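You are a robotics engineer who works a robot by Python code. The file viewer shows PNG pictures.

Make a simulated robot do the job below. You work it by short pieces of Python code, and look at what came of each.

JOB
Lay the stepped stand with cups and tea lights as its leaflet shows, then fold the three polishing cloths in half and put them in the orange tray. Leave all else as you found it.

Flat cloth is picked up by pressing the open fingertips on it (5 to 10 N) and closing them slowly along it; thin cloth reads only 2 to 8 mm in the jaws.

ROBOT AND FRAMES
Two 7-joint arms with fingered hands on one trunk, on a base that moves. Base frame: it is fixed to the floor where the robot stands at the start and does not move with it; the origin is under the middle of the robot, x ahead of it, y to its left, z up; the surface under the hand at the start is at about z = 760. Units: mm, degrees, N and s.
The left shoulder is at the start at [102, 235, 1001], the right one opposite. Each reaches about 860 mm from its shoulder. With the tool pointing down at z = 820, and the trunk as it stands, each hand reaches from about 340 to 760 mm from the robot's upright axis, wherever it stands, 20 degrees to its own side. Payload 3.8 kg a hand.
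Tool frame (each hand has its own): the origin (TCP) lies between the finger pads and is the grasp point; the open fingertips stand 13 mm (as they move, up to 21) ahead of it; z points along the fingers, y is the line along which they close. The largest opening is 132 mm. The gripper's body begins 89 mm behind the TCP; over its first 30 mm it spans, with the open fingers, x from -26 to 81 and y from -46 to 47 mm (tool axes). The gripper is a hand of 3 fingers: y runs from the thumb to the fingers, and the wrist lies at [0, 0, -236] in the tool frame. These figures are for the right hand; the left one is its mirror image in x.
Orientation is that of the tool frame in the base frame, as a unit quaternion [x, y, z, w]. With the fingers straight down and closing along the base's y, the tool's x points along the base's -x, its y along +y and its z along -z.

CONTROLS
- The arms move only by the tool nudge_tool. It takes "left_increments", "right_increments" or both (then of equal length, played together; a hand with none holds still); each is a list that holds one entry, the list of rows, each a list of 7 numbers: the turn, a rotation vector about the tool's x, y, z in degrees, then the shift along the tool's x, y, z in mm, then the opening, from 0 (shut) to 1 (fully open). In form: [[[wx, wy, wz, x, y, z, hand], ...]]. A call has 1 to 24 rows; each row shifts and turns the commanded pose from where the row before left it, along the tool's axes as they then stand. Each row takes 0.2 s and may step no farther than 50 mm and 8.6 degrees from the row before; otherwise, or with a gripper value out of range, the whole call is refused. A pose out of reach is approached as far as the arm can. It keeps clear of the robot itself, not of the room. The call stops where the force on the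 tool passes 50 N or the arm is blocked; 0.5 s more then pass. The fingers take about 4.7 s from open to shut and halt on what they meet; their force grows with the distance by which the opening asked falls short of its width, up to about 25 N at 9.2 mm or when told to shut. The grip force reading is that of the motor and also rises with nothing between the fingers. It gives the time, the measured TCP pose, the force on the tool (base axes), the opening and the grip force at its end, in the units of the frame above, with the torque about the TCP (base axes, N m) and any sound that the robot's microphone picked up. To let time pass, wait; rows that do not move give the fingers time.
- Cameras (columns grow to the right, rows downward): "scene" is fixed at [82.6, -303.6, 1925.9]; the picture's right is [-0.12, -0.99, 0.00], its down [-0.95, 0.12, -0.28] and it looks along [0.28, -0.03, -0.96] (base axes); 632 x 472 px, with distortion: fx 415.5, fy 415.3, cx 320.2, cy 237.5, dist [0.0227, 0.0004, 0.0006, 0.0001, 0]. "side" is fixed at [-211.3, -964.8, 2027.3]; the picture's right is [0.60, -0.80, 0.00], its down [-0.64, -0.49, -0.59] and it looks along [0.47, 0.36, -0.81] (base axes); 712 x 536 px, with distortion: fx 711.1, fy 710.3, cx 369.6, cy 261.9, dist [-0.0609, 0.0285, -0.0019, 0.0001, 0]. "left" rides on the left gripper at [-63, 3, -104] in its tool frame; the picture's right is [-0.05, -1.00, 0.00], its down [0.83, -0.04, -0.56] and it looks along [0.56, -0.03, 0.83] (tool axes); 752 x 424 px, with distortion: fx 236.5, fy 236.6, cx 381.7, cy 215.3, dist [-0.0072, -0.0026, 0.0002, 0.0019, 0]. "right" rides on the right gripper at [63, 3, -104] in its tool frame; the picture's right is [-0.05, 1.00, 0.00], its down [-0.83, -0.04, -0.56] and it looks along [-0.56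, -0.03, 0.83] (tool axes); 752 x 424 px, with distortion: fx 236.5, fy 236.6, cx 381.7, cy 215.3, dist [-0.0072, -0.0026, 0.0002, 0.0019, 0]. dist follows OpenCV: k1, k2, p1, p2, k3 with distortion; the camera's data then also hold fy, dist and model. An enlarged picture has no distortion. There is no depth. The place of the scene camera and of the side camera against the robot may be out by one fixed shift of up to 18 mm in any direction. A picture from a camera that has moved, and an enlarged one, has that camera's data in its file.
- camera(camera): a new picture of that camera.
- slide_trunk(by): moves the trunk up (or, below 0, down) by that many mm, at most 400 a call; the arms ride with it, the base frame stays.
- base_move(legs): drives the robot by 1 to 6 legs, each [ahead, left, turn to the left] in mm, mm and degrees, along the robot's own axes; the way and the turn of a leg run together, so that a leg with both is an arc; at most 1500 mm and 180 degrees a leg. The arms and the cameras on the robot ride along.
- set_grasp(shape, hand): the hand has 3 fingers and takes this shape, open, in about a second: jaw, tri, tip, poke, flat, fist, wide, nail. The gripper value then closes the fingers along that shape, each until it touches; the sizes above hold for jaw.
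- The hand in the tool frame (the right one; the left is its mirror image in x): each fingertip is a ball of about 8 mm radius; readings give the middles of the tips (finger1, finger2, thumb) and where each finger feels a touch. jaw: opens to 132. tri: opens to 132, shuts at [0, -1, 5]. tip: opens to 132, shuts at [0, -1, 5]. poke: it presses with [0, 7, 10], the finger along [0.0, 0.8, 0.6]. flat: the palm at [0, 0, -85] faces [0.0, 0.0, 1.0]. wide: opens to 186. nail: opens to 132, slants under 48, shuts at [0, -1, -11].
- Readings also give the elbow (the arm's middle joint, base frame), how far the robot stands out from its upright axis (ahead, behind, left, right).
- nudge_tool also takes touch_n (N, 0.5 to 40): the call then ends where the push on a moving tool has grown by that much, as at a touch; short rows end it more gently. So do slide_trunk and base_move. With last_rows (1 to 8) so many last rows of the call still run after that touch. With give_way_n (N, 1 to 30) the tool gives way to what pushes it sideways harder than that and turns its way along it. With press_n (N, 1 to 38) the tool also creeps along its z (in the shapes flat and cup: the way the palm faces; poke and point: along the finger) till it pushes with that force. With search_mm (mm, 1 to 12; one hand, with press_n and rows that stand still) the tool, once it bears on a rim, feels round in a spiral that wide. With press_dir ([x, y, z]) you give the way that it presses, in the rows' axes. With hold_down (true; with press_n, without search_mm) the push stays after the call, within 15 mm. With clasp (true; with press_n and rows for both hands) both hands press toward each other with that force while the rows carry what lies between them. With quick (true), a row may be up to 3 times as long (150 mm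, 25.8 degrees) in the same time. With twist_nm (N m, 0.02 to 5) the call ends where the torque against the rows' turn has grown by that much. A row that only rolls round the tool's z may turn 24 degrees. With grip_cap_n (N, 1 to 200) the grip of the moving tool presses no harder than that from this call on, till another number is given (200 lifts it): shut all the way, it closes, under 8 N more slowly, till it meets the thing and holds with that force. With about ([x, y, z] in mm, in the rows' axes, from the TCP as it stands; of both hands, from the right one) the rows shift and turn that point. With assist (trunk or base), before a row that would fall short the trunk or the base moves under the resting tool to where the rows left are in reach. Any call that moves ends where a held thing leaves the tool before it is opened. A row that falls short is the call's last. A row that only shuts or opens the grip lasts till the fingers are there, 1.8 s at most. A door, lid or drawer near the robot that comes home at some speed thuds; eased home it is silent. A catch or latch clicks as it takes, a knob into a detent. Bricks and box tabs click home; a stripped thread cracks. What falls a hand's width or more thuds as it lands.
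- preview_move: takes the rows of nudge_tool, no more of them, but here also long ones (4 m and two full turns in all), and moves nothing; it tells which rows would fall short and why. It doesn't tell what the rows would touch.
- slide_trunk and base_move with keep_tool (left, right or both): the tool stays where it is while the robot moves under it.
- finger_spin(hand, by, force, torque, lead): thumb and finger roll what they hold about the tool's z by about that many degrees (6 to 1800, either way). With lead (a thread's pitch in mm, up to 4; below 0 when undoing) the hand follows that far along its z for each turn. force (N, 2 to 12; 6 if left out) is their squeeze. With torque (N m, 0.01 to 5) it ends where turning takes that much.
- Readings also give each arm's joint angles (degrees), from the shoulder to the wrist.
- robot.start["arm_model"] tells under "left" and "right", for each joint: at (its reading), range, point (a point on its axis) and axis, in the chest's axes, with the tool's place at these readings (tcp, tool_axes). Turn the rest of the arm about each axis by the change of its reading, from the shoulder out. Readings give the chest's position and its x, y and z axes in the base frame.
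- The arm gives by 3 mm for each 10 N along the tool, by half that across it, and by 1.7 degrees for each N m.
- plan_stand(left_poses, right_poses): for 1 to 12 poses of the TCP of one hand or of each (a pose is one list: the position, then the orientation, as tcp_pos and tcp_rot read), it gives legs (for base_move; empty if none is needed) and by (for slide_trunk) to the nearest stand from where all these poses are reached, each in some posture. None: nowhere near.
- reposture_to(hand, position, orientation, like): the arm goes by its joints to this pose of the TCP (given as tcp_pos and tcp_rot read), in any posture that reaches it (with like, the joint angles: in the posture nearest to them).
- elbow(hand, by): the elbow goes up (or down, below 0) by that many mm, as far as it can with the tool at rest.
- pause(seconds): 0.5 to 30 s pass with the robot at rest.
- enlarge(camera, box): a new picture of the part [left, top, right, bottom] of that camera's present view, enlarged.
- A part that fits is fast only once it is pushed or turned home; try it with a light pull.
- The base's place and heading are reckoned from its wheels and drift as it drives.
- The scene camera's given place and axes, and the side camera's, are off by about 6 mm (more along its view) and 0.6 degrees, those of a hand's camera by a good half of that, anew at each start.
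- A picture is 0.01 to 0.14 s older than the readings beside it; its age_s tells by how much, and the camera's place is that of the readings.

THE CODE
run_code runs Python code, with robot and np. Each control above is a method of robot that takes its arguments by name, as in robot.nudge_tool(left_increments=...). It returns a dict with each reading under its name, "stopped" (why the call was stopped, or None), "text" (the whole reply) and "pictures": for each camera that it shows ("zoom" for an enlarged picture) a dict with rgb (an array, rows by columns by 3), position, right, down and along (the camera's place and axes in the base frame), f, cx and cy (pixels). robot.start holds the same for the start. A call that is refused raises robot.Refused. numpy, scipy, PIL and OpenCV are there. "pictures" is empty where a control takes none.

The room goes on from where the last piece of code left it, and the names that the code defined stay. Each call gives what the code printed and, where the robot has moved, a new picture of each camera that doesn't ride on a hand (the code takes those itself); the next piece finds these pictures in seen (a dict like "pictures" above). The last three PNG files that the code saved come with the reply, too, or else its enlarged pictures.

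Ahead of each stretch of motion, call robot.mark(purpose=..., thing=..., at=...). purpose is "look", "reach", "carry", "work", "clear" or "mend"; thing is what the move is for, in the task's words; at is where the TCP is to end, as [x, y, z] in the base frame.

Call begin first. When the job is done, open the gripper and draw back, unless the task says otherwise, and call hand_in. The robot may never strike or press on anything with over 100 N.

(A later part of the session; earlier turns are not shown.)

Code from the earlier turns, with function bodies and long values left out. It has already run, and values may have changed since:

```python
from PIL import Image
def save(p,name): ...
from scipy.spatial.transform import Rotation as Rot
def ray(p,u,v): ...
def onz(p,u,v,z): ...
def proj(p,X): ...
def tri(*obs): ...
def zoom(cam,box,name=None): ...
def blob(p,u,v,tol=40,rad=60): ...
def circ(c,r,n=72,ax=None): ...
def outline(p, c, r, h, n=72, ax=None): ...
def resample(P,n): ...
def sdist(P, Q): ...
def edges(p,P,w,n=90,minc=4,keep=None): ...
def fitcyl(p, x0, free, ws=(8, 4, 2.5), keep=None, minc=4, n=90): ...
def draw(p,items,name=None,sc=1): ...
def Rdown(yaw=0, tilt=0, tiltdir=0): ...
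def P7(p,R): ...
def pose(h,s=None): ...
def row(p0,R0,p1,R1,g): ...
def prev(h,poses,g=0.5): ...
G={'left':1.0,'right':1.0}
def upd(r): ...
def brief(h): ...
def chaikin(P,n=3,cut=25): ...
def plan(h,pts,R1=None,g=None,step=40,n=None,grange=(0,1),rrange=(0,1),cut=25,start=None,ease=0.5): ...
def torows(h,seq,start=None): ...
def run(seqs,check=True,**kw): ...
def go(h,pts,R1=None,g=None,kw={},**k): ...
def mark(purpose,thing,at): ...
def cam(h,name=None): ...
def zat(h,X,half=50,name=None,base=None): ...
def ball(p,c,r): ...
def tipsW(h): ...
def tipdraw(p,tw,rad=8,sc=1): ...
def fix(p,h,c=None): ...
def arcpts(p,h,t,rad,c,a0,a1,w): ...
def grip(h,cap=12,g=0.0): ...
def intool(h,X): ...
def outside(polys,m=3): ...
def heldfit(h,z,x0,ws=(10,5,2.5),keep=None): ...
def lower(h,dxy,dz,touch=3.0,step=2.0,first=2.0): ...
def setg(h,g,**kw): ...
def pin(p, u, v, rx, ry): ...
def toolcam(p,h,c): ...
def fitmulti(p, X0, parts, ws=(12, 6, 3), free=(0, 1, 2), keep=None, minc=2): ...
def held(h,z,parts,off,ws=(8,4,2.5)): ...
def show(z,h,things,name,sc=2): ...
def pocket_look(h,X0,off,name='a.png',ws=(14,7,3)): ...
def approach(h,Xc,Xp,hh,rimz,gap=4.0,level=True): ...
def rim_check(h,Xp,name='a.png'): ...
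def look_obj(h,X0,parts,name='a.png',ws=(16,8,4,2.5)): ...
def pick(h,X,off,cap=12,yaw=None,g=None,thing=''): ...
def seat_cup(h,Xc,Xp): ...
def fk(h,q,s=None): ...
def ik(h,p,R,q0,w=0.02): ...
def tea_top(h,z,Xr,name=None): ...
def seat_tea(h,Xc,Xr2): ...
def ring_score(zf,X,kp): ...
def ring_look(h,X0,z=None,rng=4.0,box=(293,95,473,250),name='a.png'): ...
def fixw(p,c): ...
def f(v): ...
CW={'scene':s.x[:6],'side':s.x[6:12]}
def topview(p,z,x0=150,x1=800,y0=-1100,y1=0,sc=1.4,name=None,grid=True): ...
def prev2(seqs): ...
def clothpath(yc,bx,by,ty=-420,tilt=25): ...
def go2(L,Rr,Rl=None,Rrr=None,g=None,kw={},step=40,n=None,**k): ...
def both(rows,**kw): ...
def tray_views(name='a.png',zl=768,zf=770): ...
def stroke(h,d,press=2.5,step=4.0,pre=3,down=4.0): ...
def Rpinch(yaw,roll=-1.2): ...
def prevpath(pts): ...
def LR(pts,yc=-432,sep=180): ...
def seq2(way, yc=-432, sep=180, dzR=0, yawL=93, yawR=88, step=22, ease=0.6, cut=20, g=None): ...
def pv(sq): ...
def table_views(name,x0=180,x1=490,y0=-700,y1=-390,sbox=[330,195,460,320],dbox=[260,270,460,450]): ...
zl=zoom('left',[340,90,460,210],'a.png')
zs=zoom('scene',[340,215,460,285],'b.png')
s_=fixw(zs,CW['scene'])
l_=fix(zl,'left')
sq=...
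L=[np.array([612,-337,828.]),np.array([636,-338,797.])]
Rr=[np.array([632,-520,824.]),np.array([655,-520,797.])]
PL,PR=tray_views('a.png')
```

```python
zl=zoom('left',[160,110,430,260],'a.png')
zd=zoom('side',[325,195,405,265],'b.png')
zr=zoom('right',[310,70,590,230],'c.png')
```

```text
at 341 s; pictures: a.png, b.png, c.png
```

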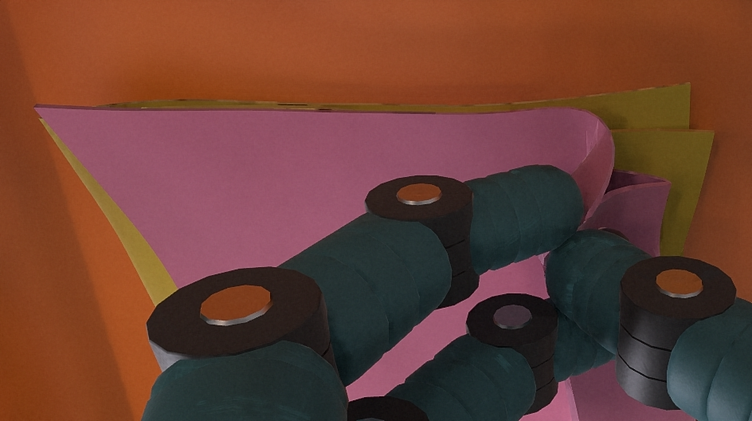

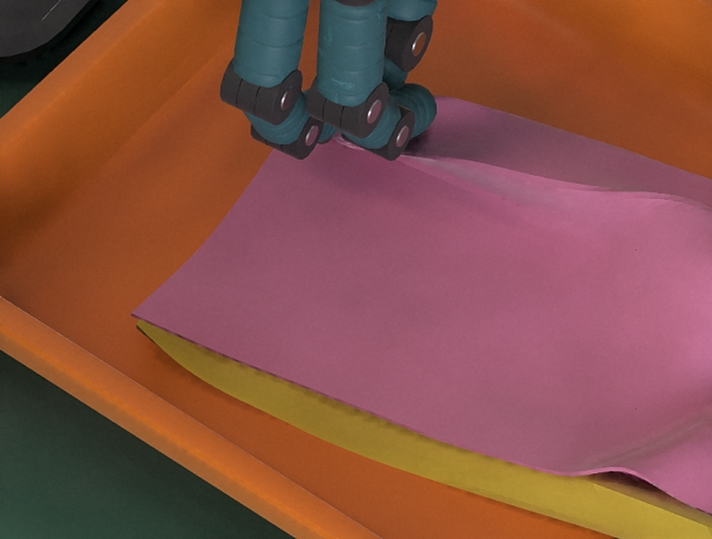

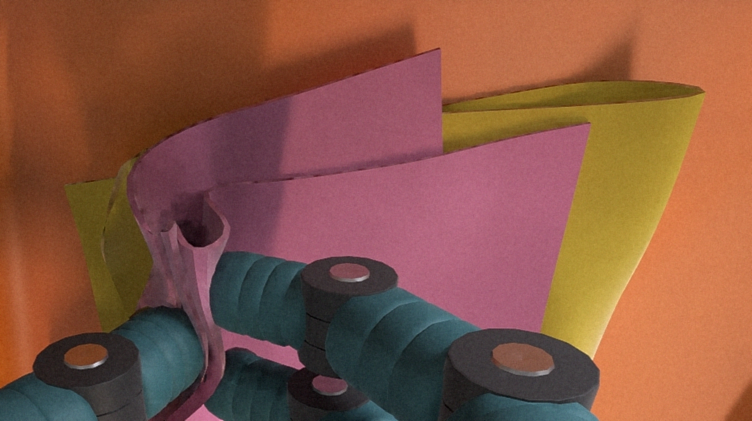

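```python
mark('mend','pink polishing cloth',[742,-429,878])
def path2(WL,WR,yaw=(93,93),n=None,step=18,ease=0.6,cut=18):
    # W*: lists of (x,y,z,tilt); both hands keep in step waypoint by waypoint
    st={h:pose(h) for h in('left','right')}; W=[]; y0=[]
    for h,Wp in(('left',WL),('right',WR)):
        p,R=st[h]; t0=np.degrees(np.arcsin(R.apply([0,0,1])[0])); W.append(np.array([list(p)+[t0]]+[list(w) for w in Wp],float))
        yv=Rot.from_rotvec(np.radians(t0)*np.array([0,1,0])).apply(R.apply([0,1,0])); y0.append((np.degrees(np.arctan2(yv[1],yv[0]))-90)%360)
    Q=np.hstack(W)
    for _ in range(2):
        N=[Q[0]]
        for i in range(1,len(Q)-1):
            for nb in (Q[i-1],Q[i+1]):
                d=np.linalg.norm((nb-Q[i])[:3])+1e-6; N.append(Q[i]+(nb-Q[i])*min(0.3,cut/d))
        N.append(Q[-1]); Q=np.array(N); cut=cut/2
    d=np.diff(Q,axis=0); ds=np.sqrt(np.maximum((d[:,:3]**2).sum(1),(d[:,4:7]**2).sum(1))+(d[:,3]*step/6.0)**2); s=np.r_[0,np.cumsum(ds)]
    if n is None: n=int(np.ceil((1+0.5*ease)*s[-1]/step))
    t=np.arange(1,n+1)/n; u=(1-ease)*t+ease*(3*t**2-2*t**3); out={'left':[],'right':[]}
    for ui in u:
        q=np.array([np.interp(ui*s[-1],s,Q[:,k]) for k in range(8)])
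        for j,h in enumerate(('left','right')):
            out[h].append((q[4*j:4*j+3],Rdown(y0[j]+(yaw[j]-y0[j])*ui,q[4*j+3],0),G[h]))
    return out
sq=path2([(640,-338,850,6),(670,-338,935,16),(742,-338,935,30),(742,-338,890,30)],
         [(655,-520,845,6),(676,-520,922,16),(744,-520,922,30),(744,-520,868,30)],yaw=(91,91),step=22,cut=16)
print(pv(sq)); print([round(float(np.linalg.norm(a[0]-b[0])),1) for a,b in zip(sq['left'],sq['right'])])
run(sq)
PL=cam('left'); PR=cam('right')
Image.fromarray(np.vstack([PL['rgb'],PR['rgb']])).save('c.png')
zs=zoom('scene',[280,85,400,175],'a.png'); zd=zoom('side',[345,110,485,250],'b.png')
```

```text
(17, 'every row is in reach\n')
[182.3, 182.4, 182.5, 182.5, 182.6, 182.6, 182.5, 182.5, 182.5, 182.5, 182.5, 182.5, 182.6, 182.8, 183.0, 183.2, 183.3]
left t=344.6 p=[ 742.  -337.6  890.7] yaw=-268.1 z=[0.505, -0.001, -0.863] F=[0.7, 0.5, 0.2] T=[-0.07, 0.14, -0.05] open=0.0 gf=24.8 tips=[[-11.8, 17.5, 4.1], [11.2, 3.0, 3.0], [-0.1, 6.9, -1.6]] stop=None
right t=344.6 p=[ 744.2 -519.9  867.7] yaw=-268.6 z=[0.501, 0.001, -0.865] F=[-0.4, -0.9, 0.3] T=[0.14, -0.02, 0.09] open=7.0 gf=25.4 tips=[[11.7, 7.5, 1.8], [-12.5, 5.9, 3.6], [-0.5, -7.4, 0.5]] stop=None
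at 345 s; pictures: scene, side, c.png, a.png, b.png
```

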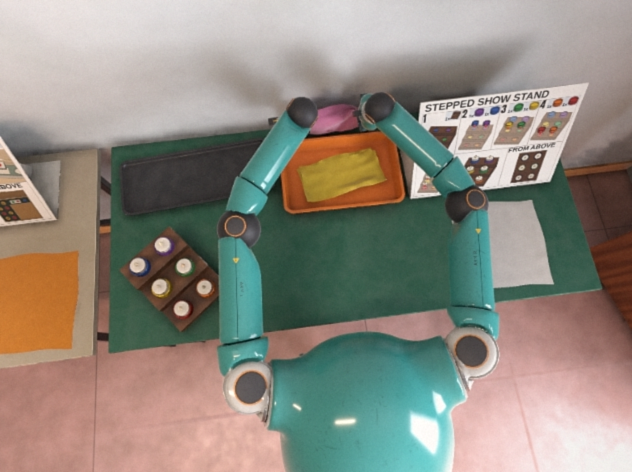

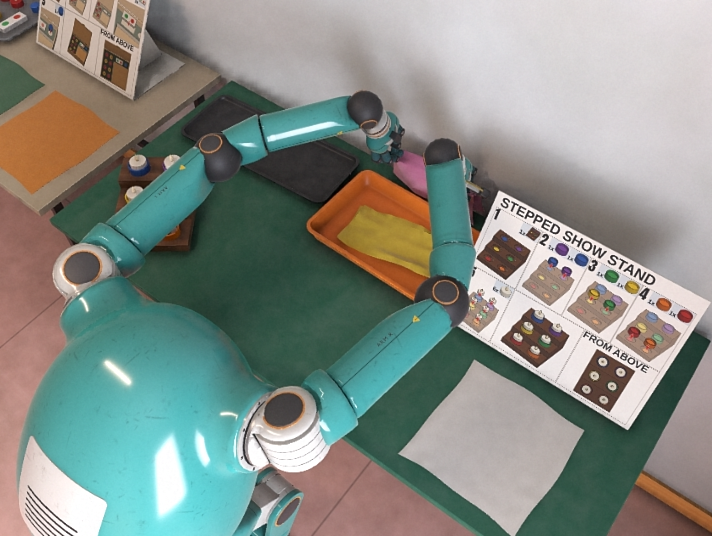

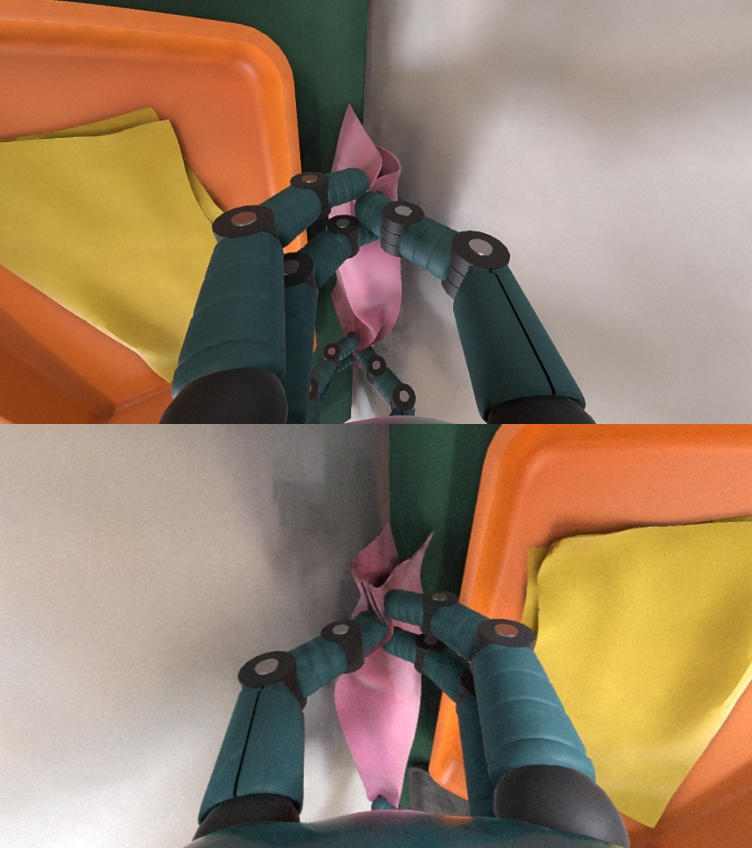

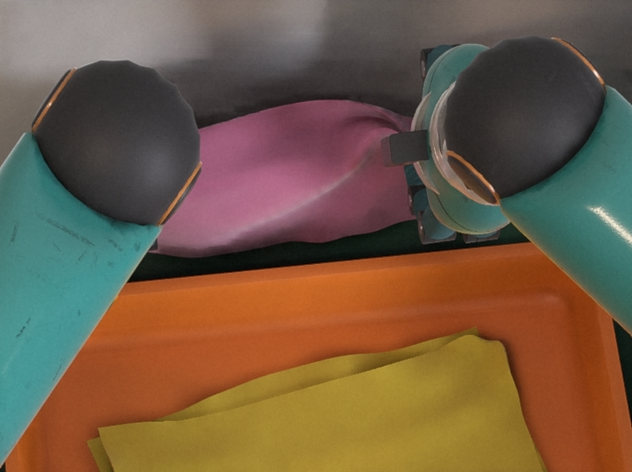

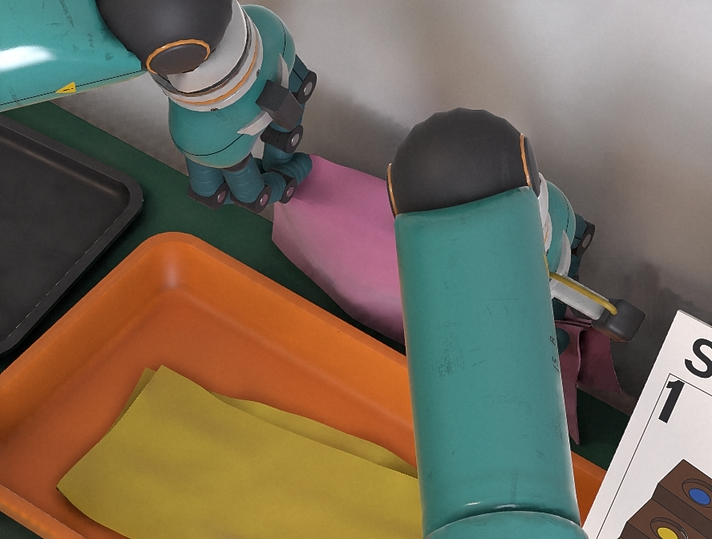

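```python
zl=zoom('left',[300,85,440,200],'b.png')
mark('mend','pink polishing cloth',[615,-429,842])
sq=path2([(680,-338,874,26),(603,-338,848,20)],[(690,-520,858,26),(628,-519,838,20)],yaw=(93,93),step=14,cut=16,ease=0.7)
print(pv(sq))
run(sq)
PL,PR=tray_views('a.png')
Image.fromarray(np.vstack([PL['rgb'],PR['rgb']])).save('c.png')
```

```text
(15, 'every row is in reach\n')
left t=348.3 p=[ 602.4 -337.6  848.6] yaw=-267.0 z=[0.334, 0.009, -0.942] F=[0.6, 0.3, -0.1] T=[-0.05, 0.07, -0.02] open=0.0 gf=25.3 tips=[[-11.8, 17.5, 4.1], [11.2, 3.0, 3.0], [-0.1, 6.9, -1.6]] stop=None
right t=348.3 p=[ 627.8 -518.6  838. ] yaw=-267.3 z=[0.34, 0.002, -0.94] F=[0.3, -1.0, -0.1] T=[0.16, 0.05, 0.07] open=7.0 gf=25.5 tips=[[11.7, 7.5, 1.8], [-12.5, 5.9, 3.6], [-0.5, -7.4, 0.5]] stop=None
at 348 s; pictures: scene, side, b.png, a.png, c.png
```

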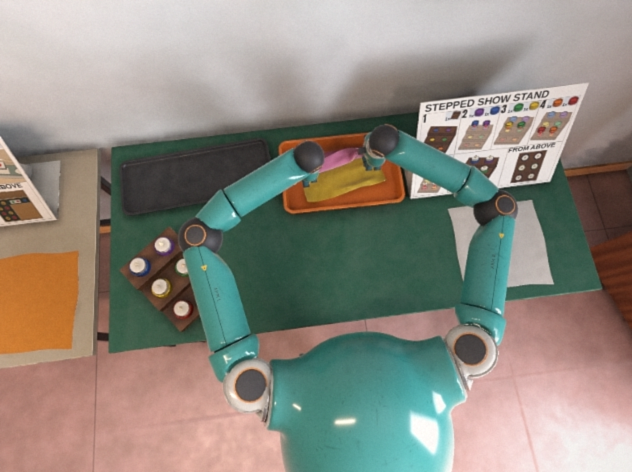

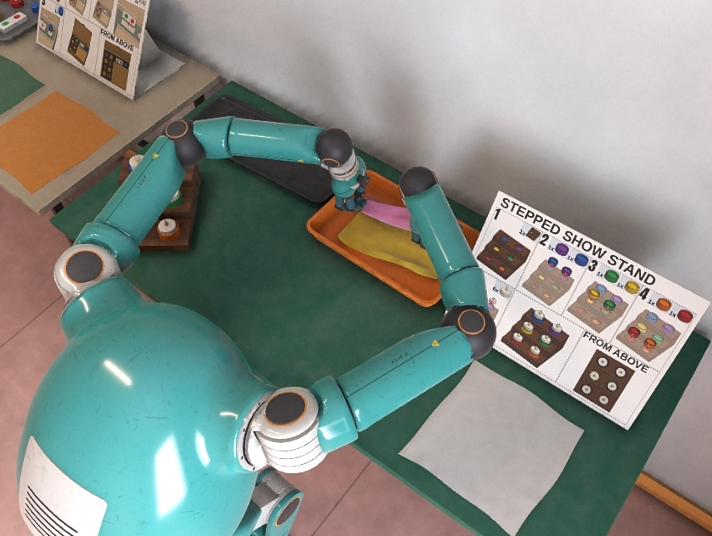

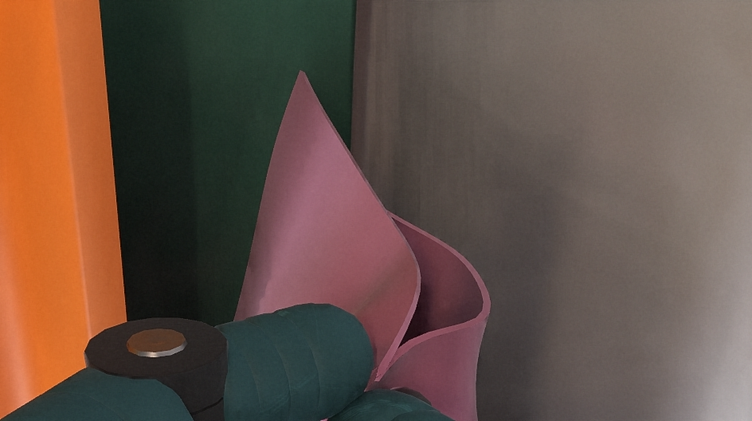

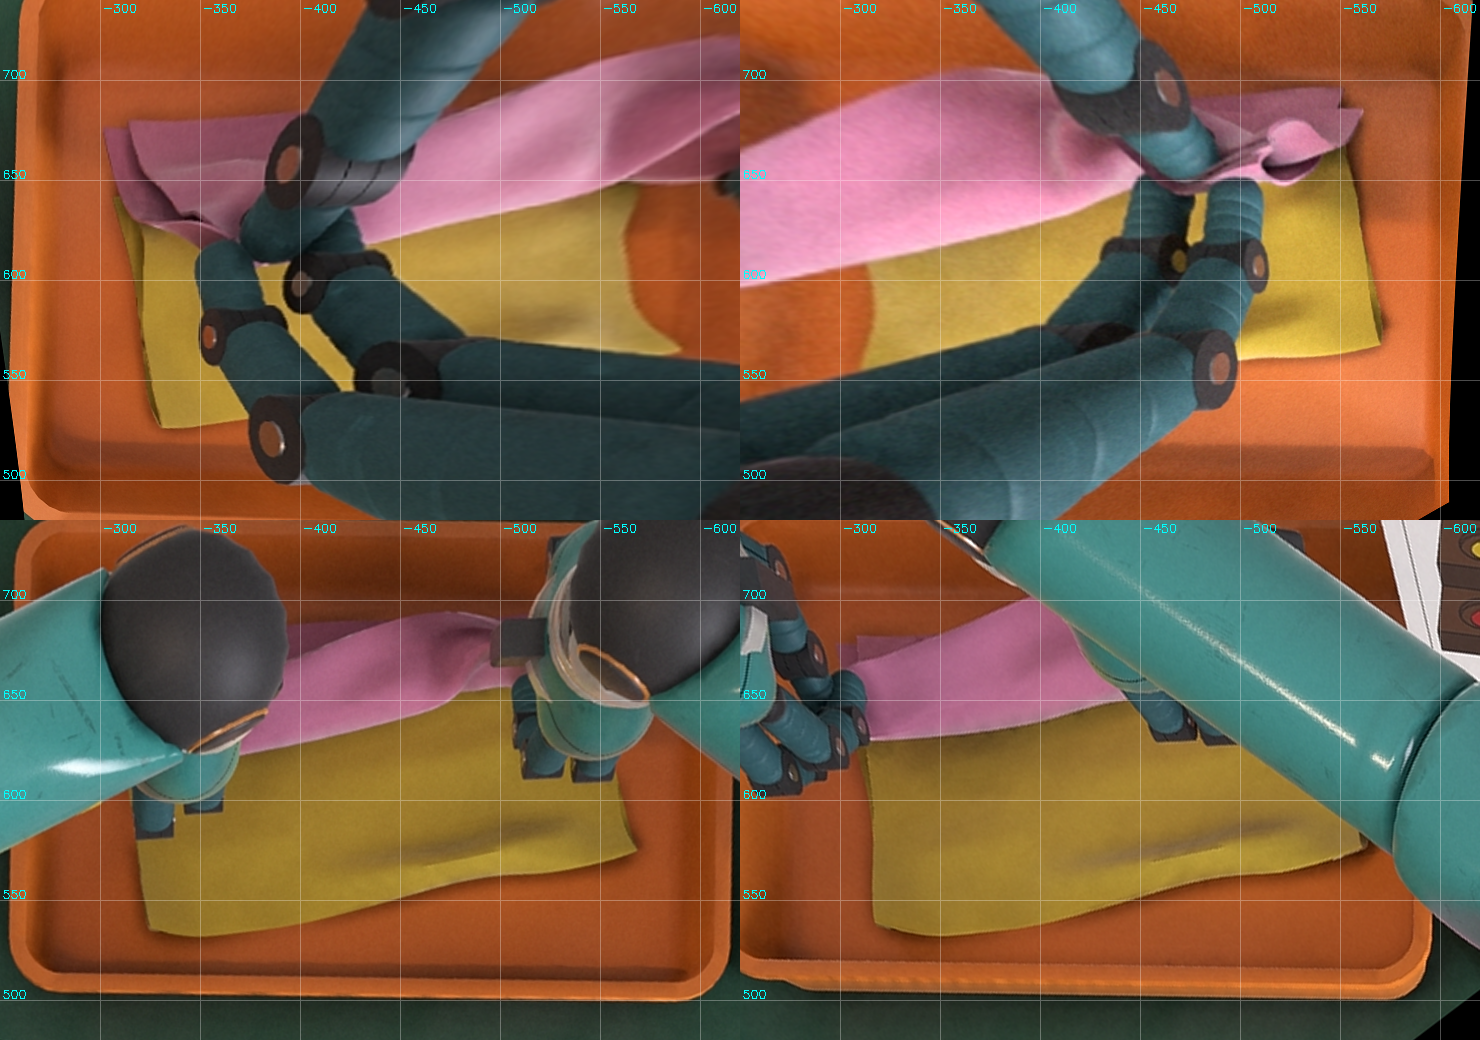

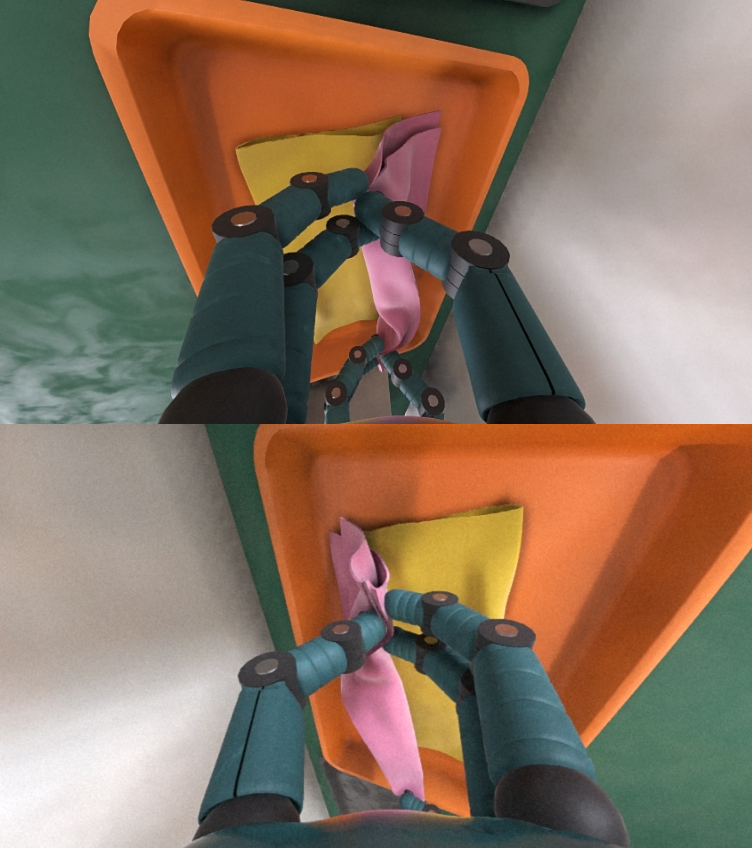

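```python
mark('carry','pink polishing cloth',[581,-429,798])
sq=path2([(578,-338,826,18),(564,-338,798,15)],[(610,-519,820,18),(597,-518,799,15)],yaw=(95,97),step=11,cut=12,ease=0.7)
run(sq)
PL,PR=tray_views('a.png')
Image.fromarray(np.vstack([PL['rgb'],PR['rgb']])).save('c.png')
```

```text
left t=350.2 p=[ 564.4 -338.   798.4] yaw=-265.0 z=[0.262, -0.004, -0.965] F=[0.9, 0.3, -0.1] T=[-0.05, 0.12, -0.04] open=0.0 gf=24.7 tips=[[-11.8, 17.5, 4.1], [11.2, 3.0, 3.0], [-0.1, 6.9, -1.6]] stop=None
right t=350.2 p=[ 597.7 -518.6  798.9] yaw=-262.6 z=[0.264, -0.0, -0.965] F=[0.3, -0.7, 0.2] T=[0.11, 0.06, 0.03] open=7.0 gf=25.6 tips=[[11.7, 7.5, 1.8], [-12.5, 5.9, 3.6], [-0.5, -7.4, 0.5]] stop=None
at 350 s; pictures: scene, side, a.png, c.png
```

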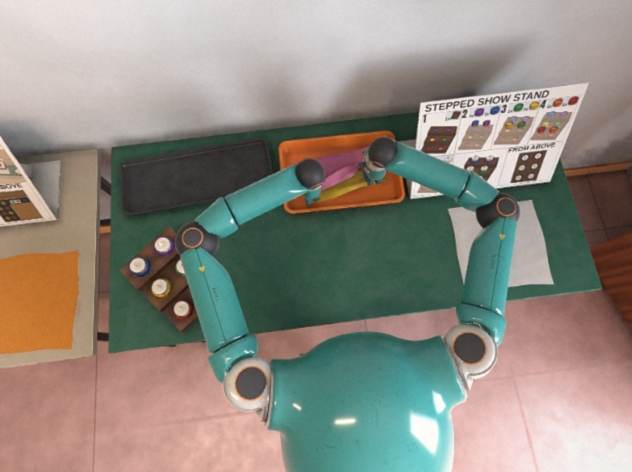

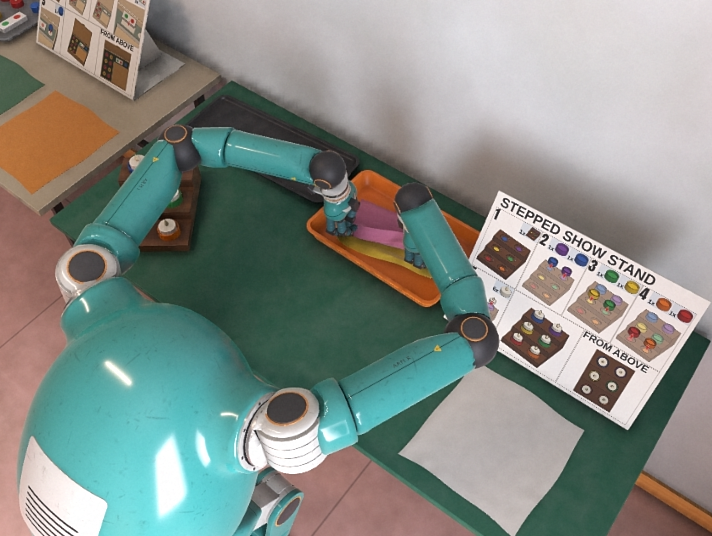

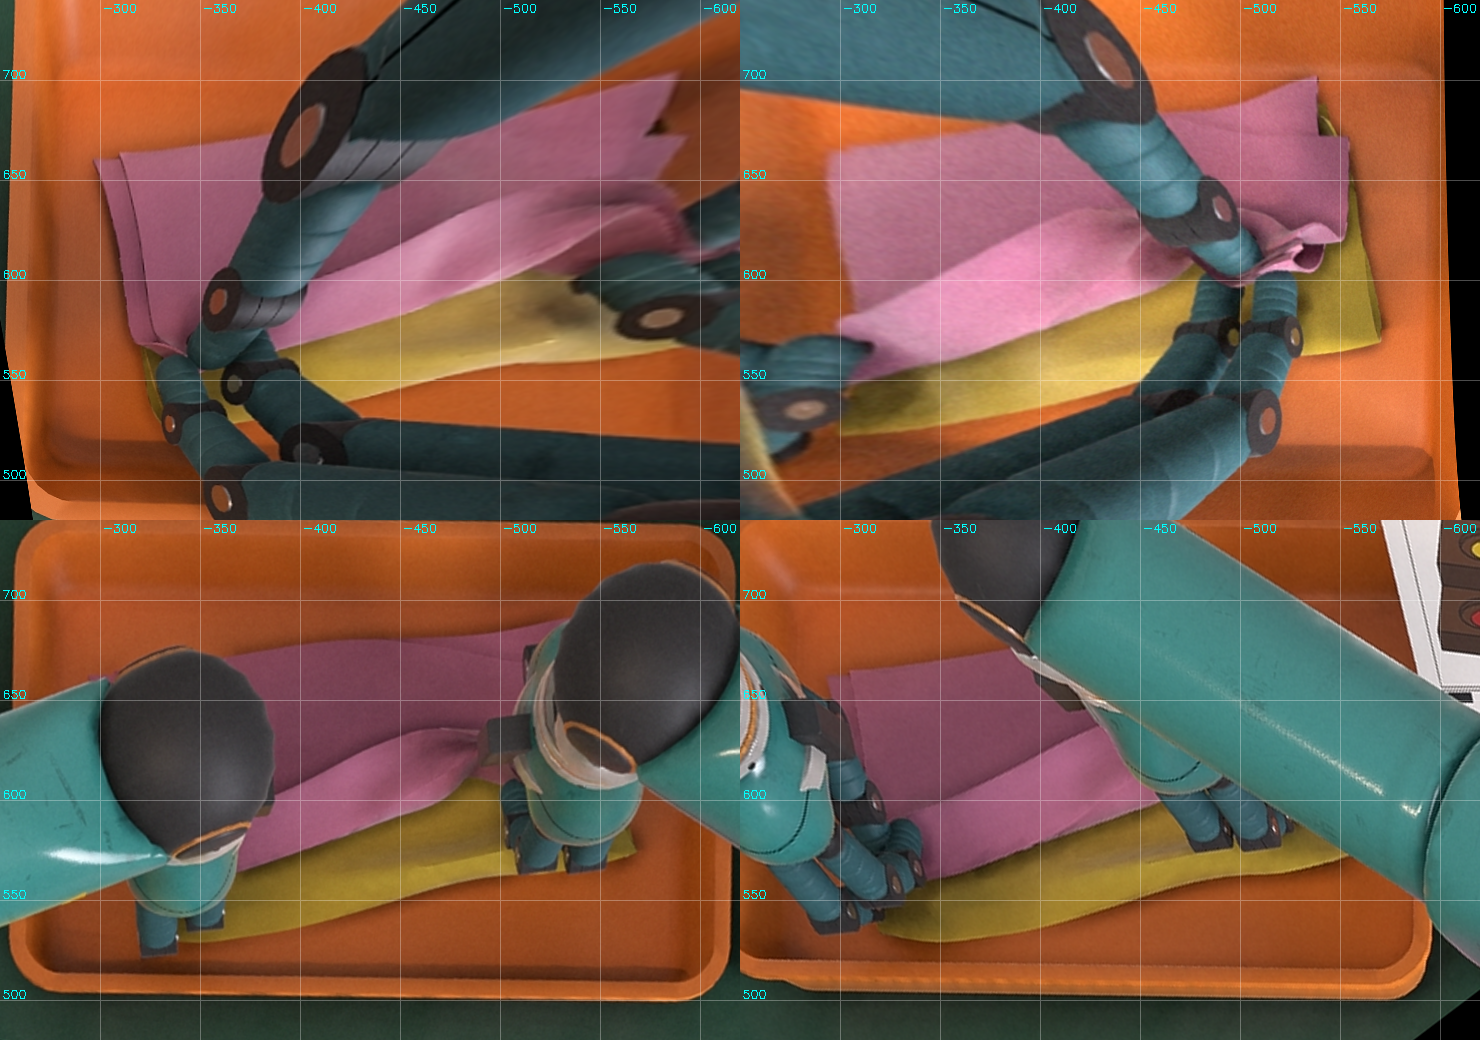

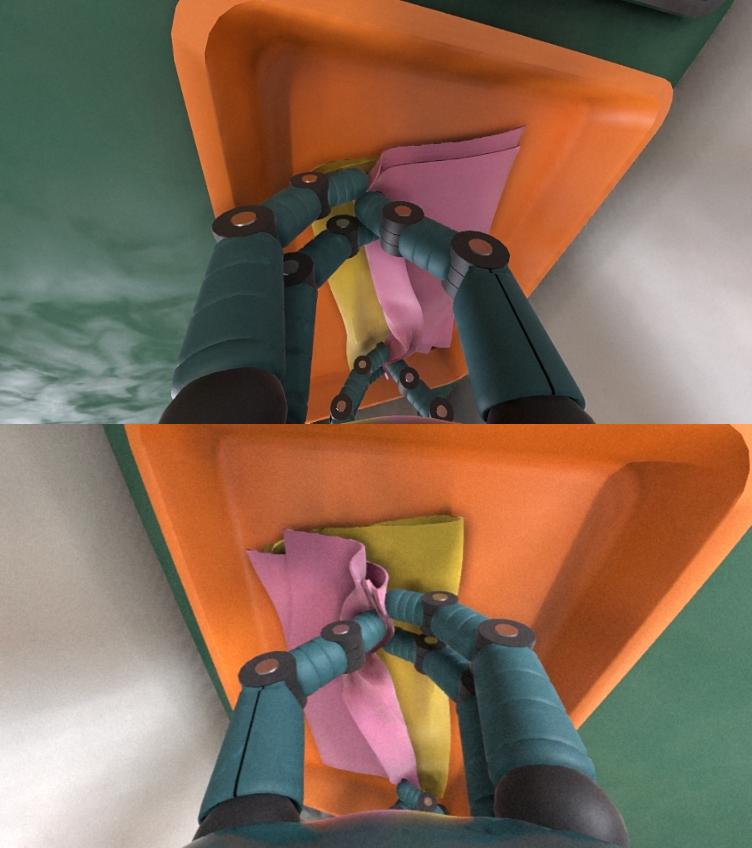

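```python
mark('clear','pink polishing cloth',[582,-429,794])
sq=path2([(562,-338,795,12)],[(591,-519,793,3)],yaw=(95,97),n=3,ease=0.5)
run(sq)
pl,Rl=pose('left'); pr,Rr_=pose('right')
N=7
sl=[(pl+[0.5*i,0,0],Rl,min(24,12+6*i)/132) for i in range(1,N+1)]
sr=[(pr+[12*max(0,i-2)/(N-2),0,0],Rr_,42/132) for i in range(1,N+1)]
sr[0]=(pr+[0.3,0,0],Rr_,42/132); sr[1]=(pr+[0.6,0,0],Rr_,42/132)
run({'left':sl,'right':sr})
PL,PR=tray_views('a.png')
Image.fromarray(np.vstack([PL['rgb'],PR['rgb']])).save('c.png')
```

```text
left t=351.3 p=[ 562.2 -338.4  794.5] yaw=-264.9 z=[0.208, 0.003, -0.978] F=[0.9, 0.5, 0.0] T=[-0.08, 0.13, -0.03] open=0.0 gf=25.1 tips=[[-11.8, 17.5, 4.1], [11.2, 3.0, 3.0], [-0.1, 6.9, -1.6]] stop=None
right t=351.3 p=[ 590.  -518.8  793.5] yaw=-262.9 z=[0.044, 0.001, -0.999] F=[0.4, -0.6, -0.2] T=[0.12, 0.04, 0.01] open=7.0 gf=25.2 tips=[[12.3, 8.0, 3.1], [-12.5, 5.9, 3.6], [-0.5, -7.4, 0.5]] stop=None
left t=353.9 p=[ 565.1 -337.8  794.2] yaw=-264.9 z=[0.208, 0.003, -0.978] F=[0.4, 0.6, 0.1] T=[-0.09, 0.06, -0.03] open=23.8 gf=0.0 tips=[[-11.7, 20.3, 4.9], [11.9, 19.2, 5.6], [0.1, -21.3, 3.5]] stop=None
right t=353.9 p=[ 602.6 -519.2  793.7] yaw=-262.9 z=[0.047, -0.001, -0.999] F=[-0.2, 0.0, 0.0] T=[-0.01, -0.02, 0.01] open=43.1 gf=0.1 tips=[[11.9, 28.7, 5.2], [-12.7, 28.5, 4.9], [-0.1, -30.9, 3.9]] stop=None
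at 354 s; pictures: scene, side, a.png, c.png
```

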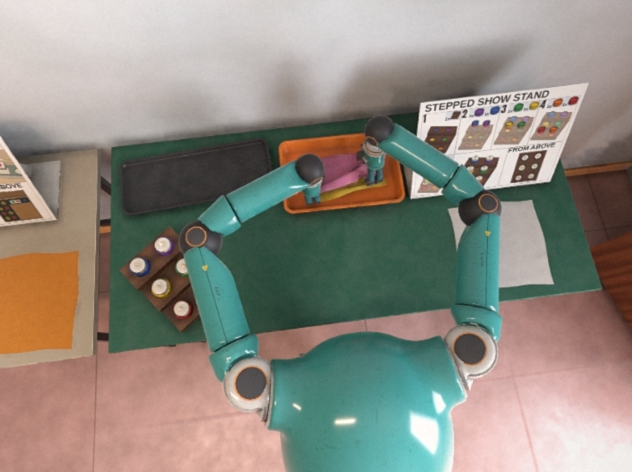

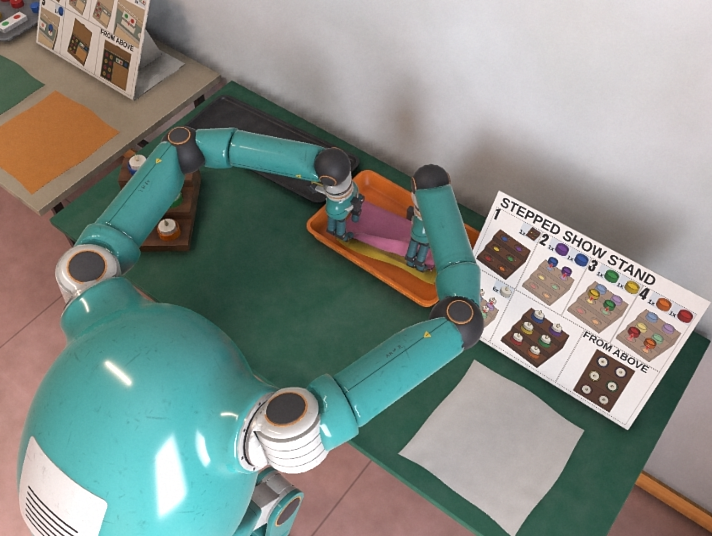

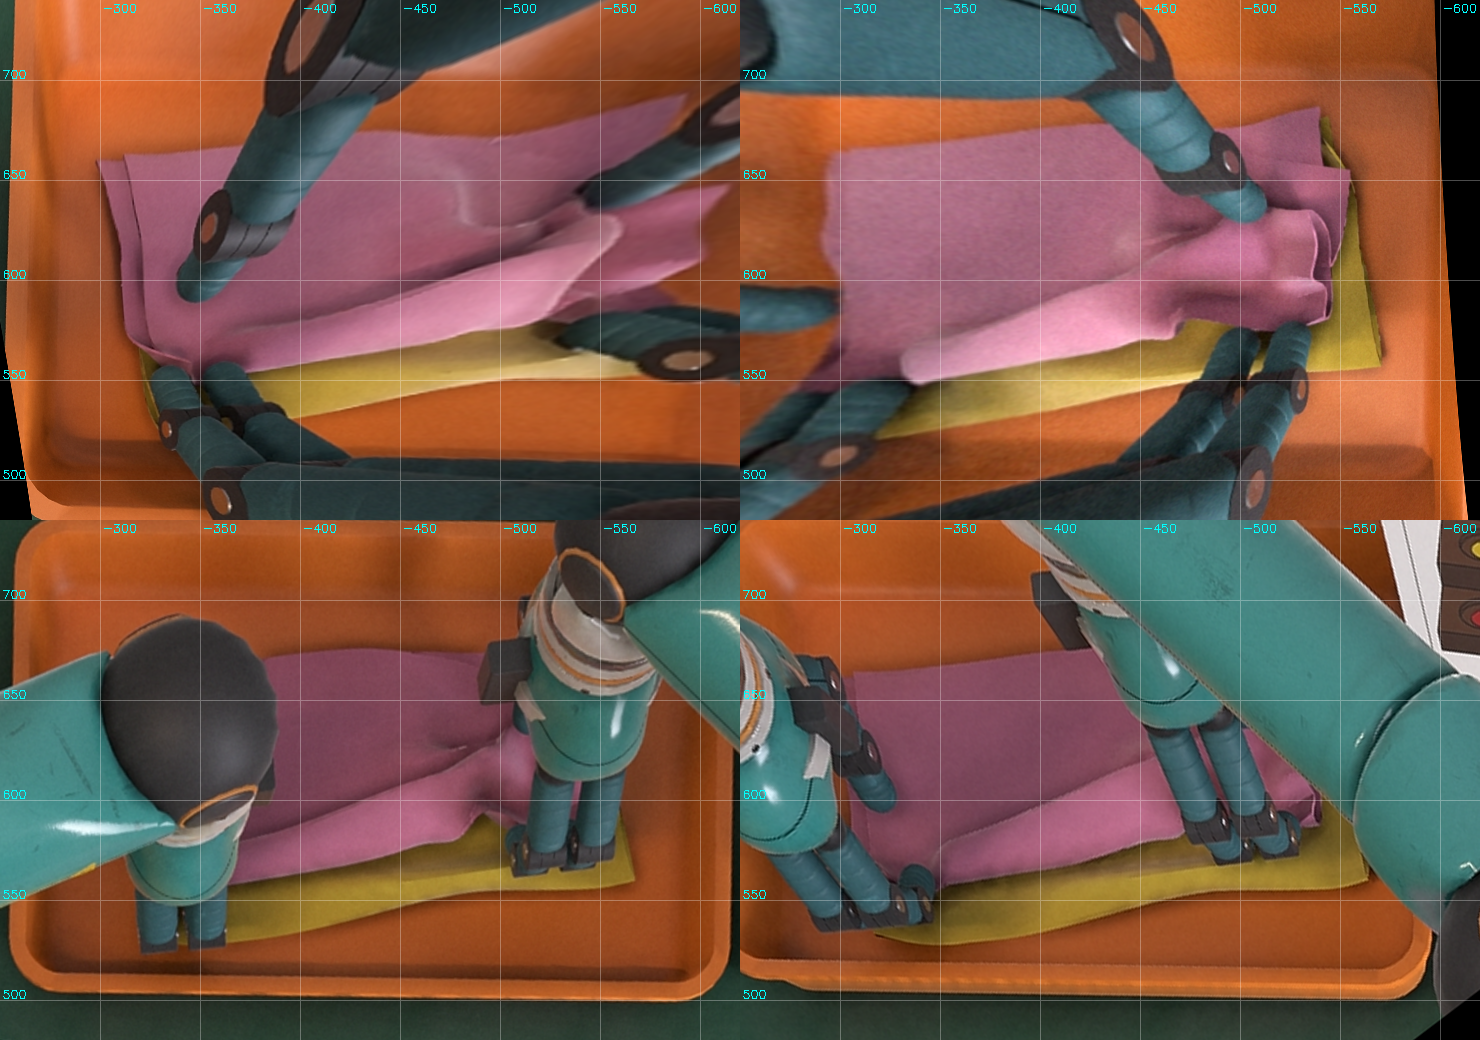

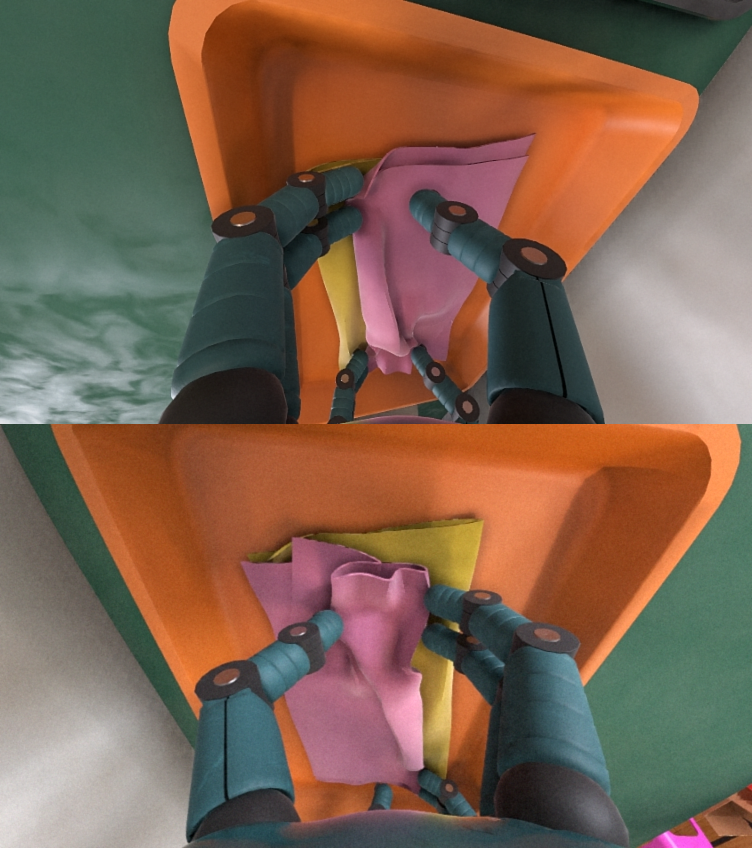

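```python
zr=zoom('right',[230,80,490,270],'a.png'); zr['tcp']=pose('right')
zl=zoom('left',[325,300,465,390],'b.png'); zl['tcp']=pose('left')
zs=zoom('scene',[335,150,400,200],'c.png')
```

```text
at 354 s; pictures: a.png, b.png, c.png
```

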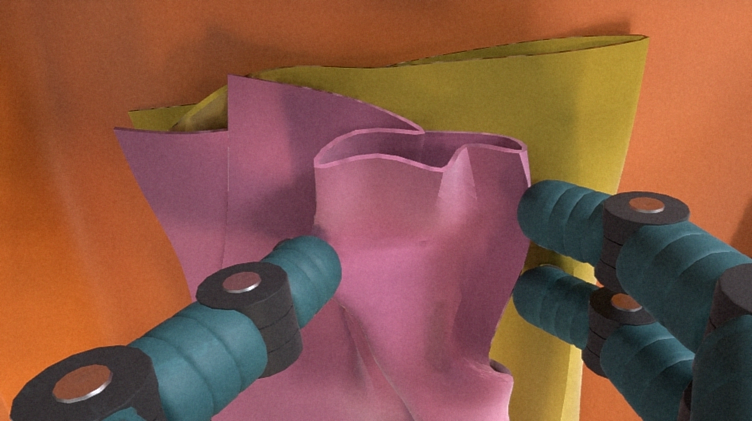

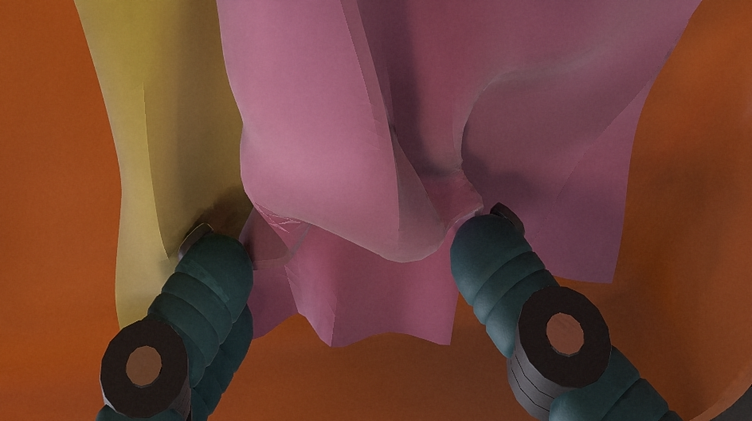

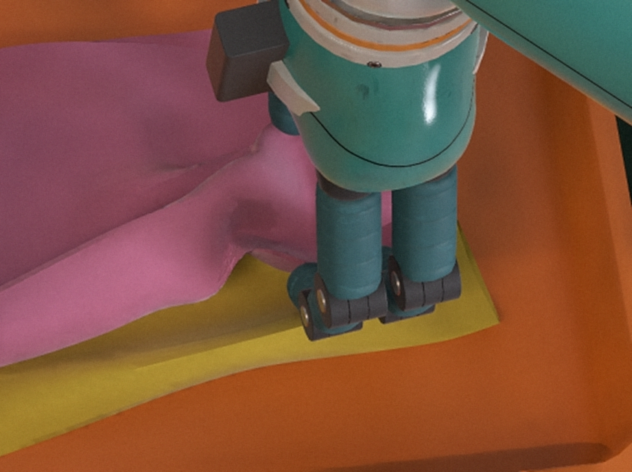

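```python
mark('mend','pink polishing cloth',[596,-521,793])
pl,Rl=pose('left'); pr,Rr_=pose('right')
g=27/132
sq={'left':plan('left',[pl+[2,0,25],np.array([570,-335,850.])],Rdown(93,6,0),n=5,cut=8,ease=0.7),
    'right':[(pr+[0,0,d],Rr_,G['right']) for d in(5,13,19)]+[(np.array([599,-520,813.]),Rdown(97,2,0),g),(np.array([596,-521,813.]),Rdown(97,2,0),g)]}
run(sq)
go('right',[np.array([596,-521,792.5])],Rdown(97,2,0),step=7,ease=0.7)
zr=zoom('right',[230,80,490,270],'a.png')
zl=zoom('left',[325,260,465,360],'b.png')
```

```text
left t=355.4 p=[ 570.3 -335.1  849.9] yaw=-266.9 z=[0.103, -0.01, -0.995] F=[0.6, 0.5, 0.3] T=[-0.07, 0.1, -0.02] open=23.8 gf=0.1 tips=[[-11.7, 20.3, 4.9], [11.9, 19.2, 5.6], [0.1, -21.3, 3.5]] stop=None
right t=355.4 p=[ 596.3 -520.7  812.9] yaw=-262.9 z=[0.038, 0.001, -0.999] F=[0.2, -0.3, -0.6] T=[0.04, 0.05, 0.02] open=27.4 gf=0.1 tips=[[11.4, 19.0, 4.0], [-12.1, 18.9, 4.1], [-0.3, -19.9, 2.8]] stop=None
right t=356.5 p=[ 595.9 -520.5  793.5] yaw=-262.9 z=[0.038, 0.001, -0.999] F=[-0.1, -0.3, 1.7] T=[0.1, -0.04, 0.02] open=27.7 gf=0.1 tips=[[11.9, 21.2, 5.0], [-12.4, 20.9, 5.3], [0.0, -23.2, 4.2]] stop=None
at 357 s; pictures: scene, side, a.png, b.png
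```

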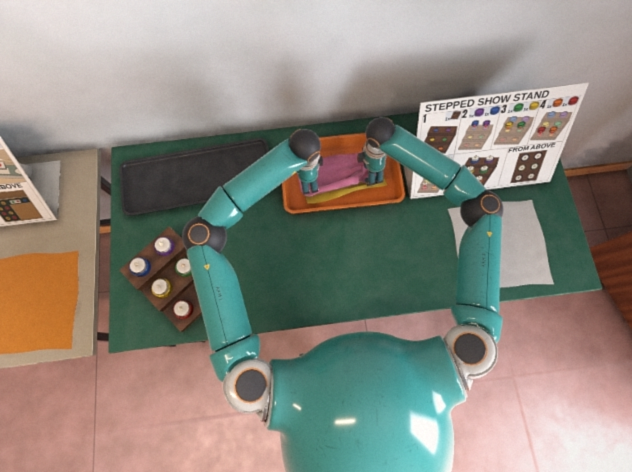

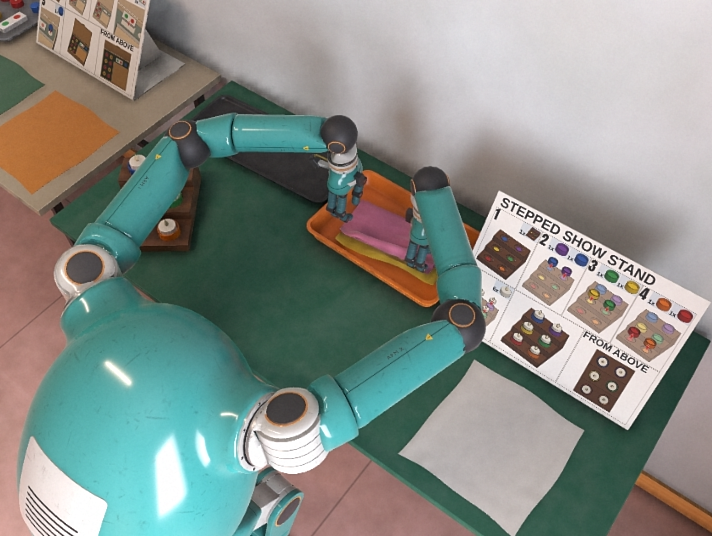

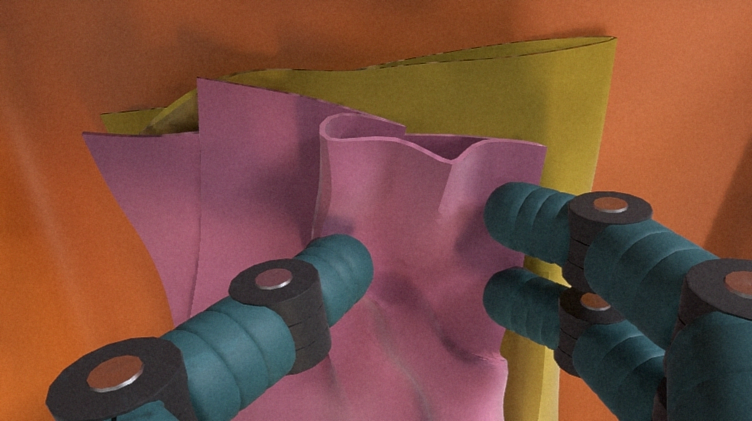

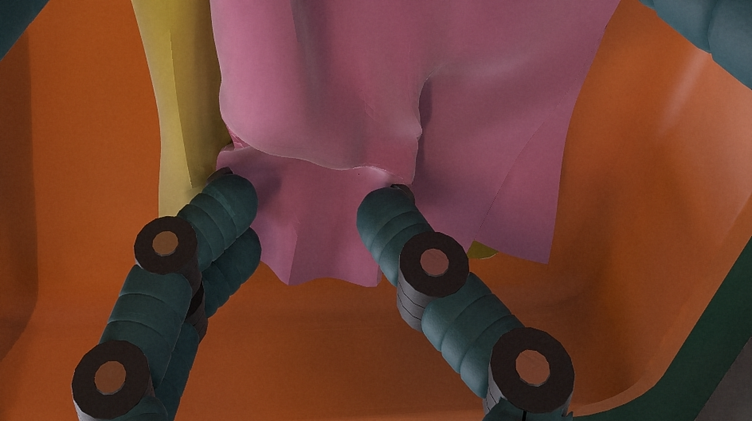

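```python
r=upd(robot.nudge_tool(right_increments=[[[0,0,0,0,0,-1.5,G['right']],[0,0,0,0,0,0,0.0],[0,0,0,0,0,0,0.0]]])); G['right']=0.0; print(brief('right'))
zr=zoom('right',[230,80,490,270],'a.png')
zl=zoom('left',[325,260,465,360],'b.png')
```

```text
right t=358.7 p=[ 595.7 -521.   793.8] yaw=-262.9 z=[0.038, 0.001, -0.999] F=[-0.2, -0.3, 0.0] T=[0.06, -0.04, 0.0] open=0.0 gf=24.8 tips=[[11.8, 0.5, 4.0], [-12.1, 0.7, 4.7], [0.3, -0.8, 2.7]] stop=None
at 359 s; pictures: scene, side, a.png, b.png
```

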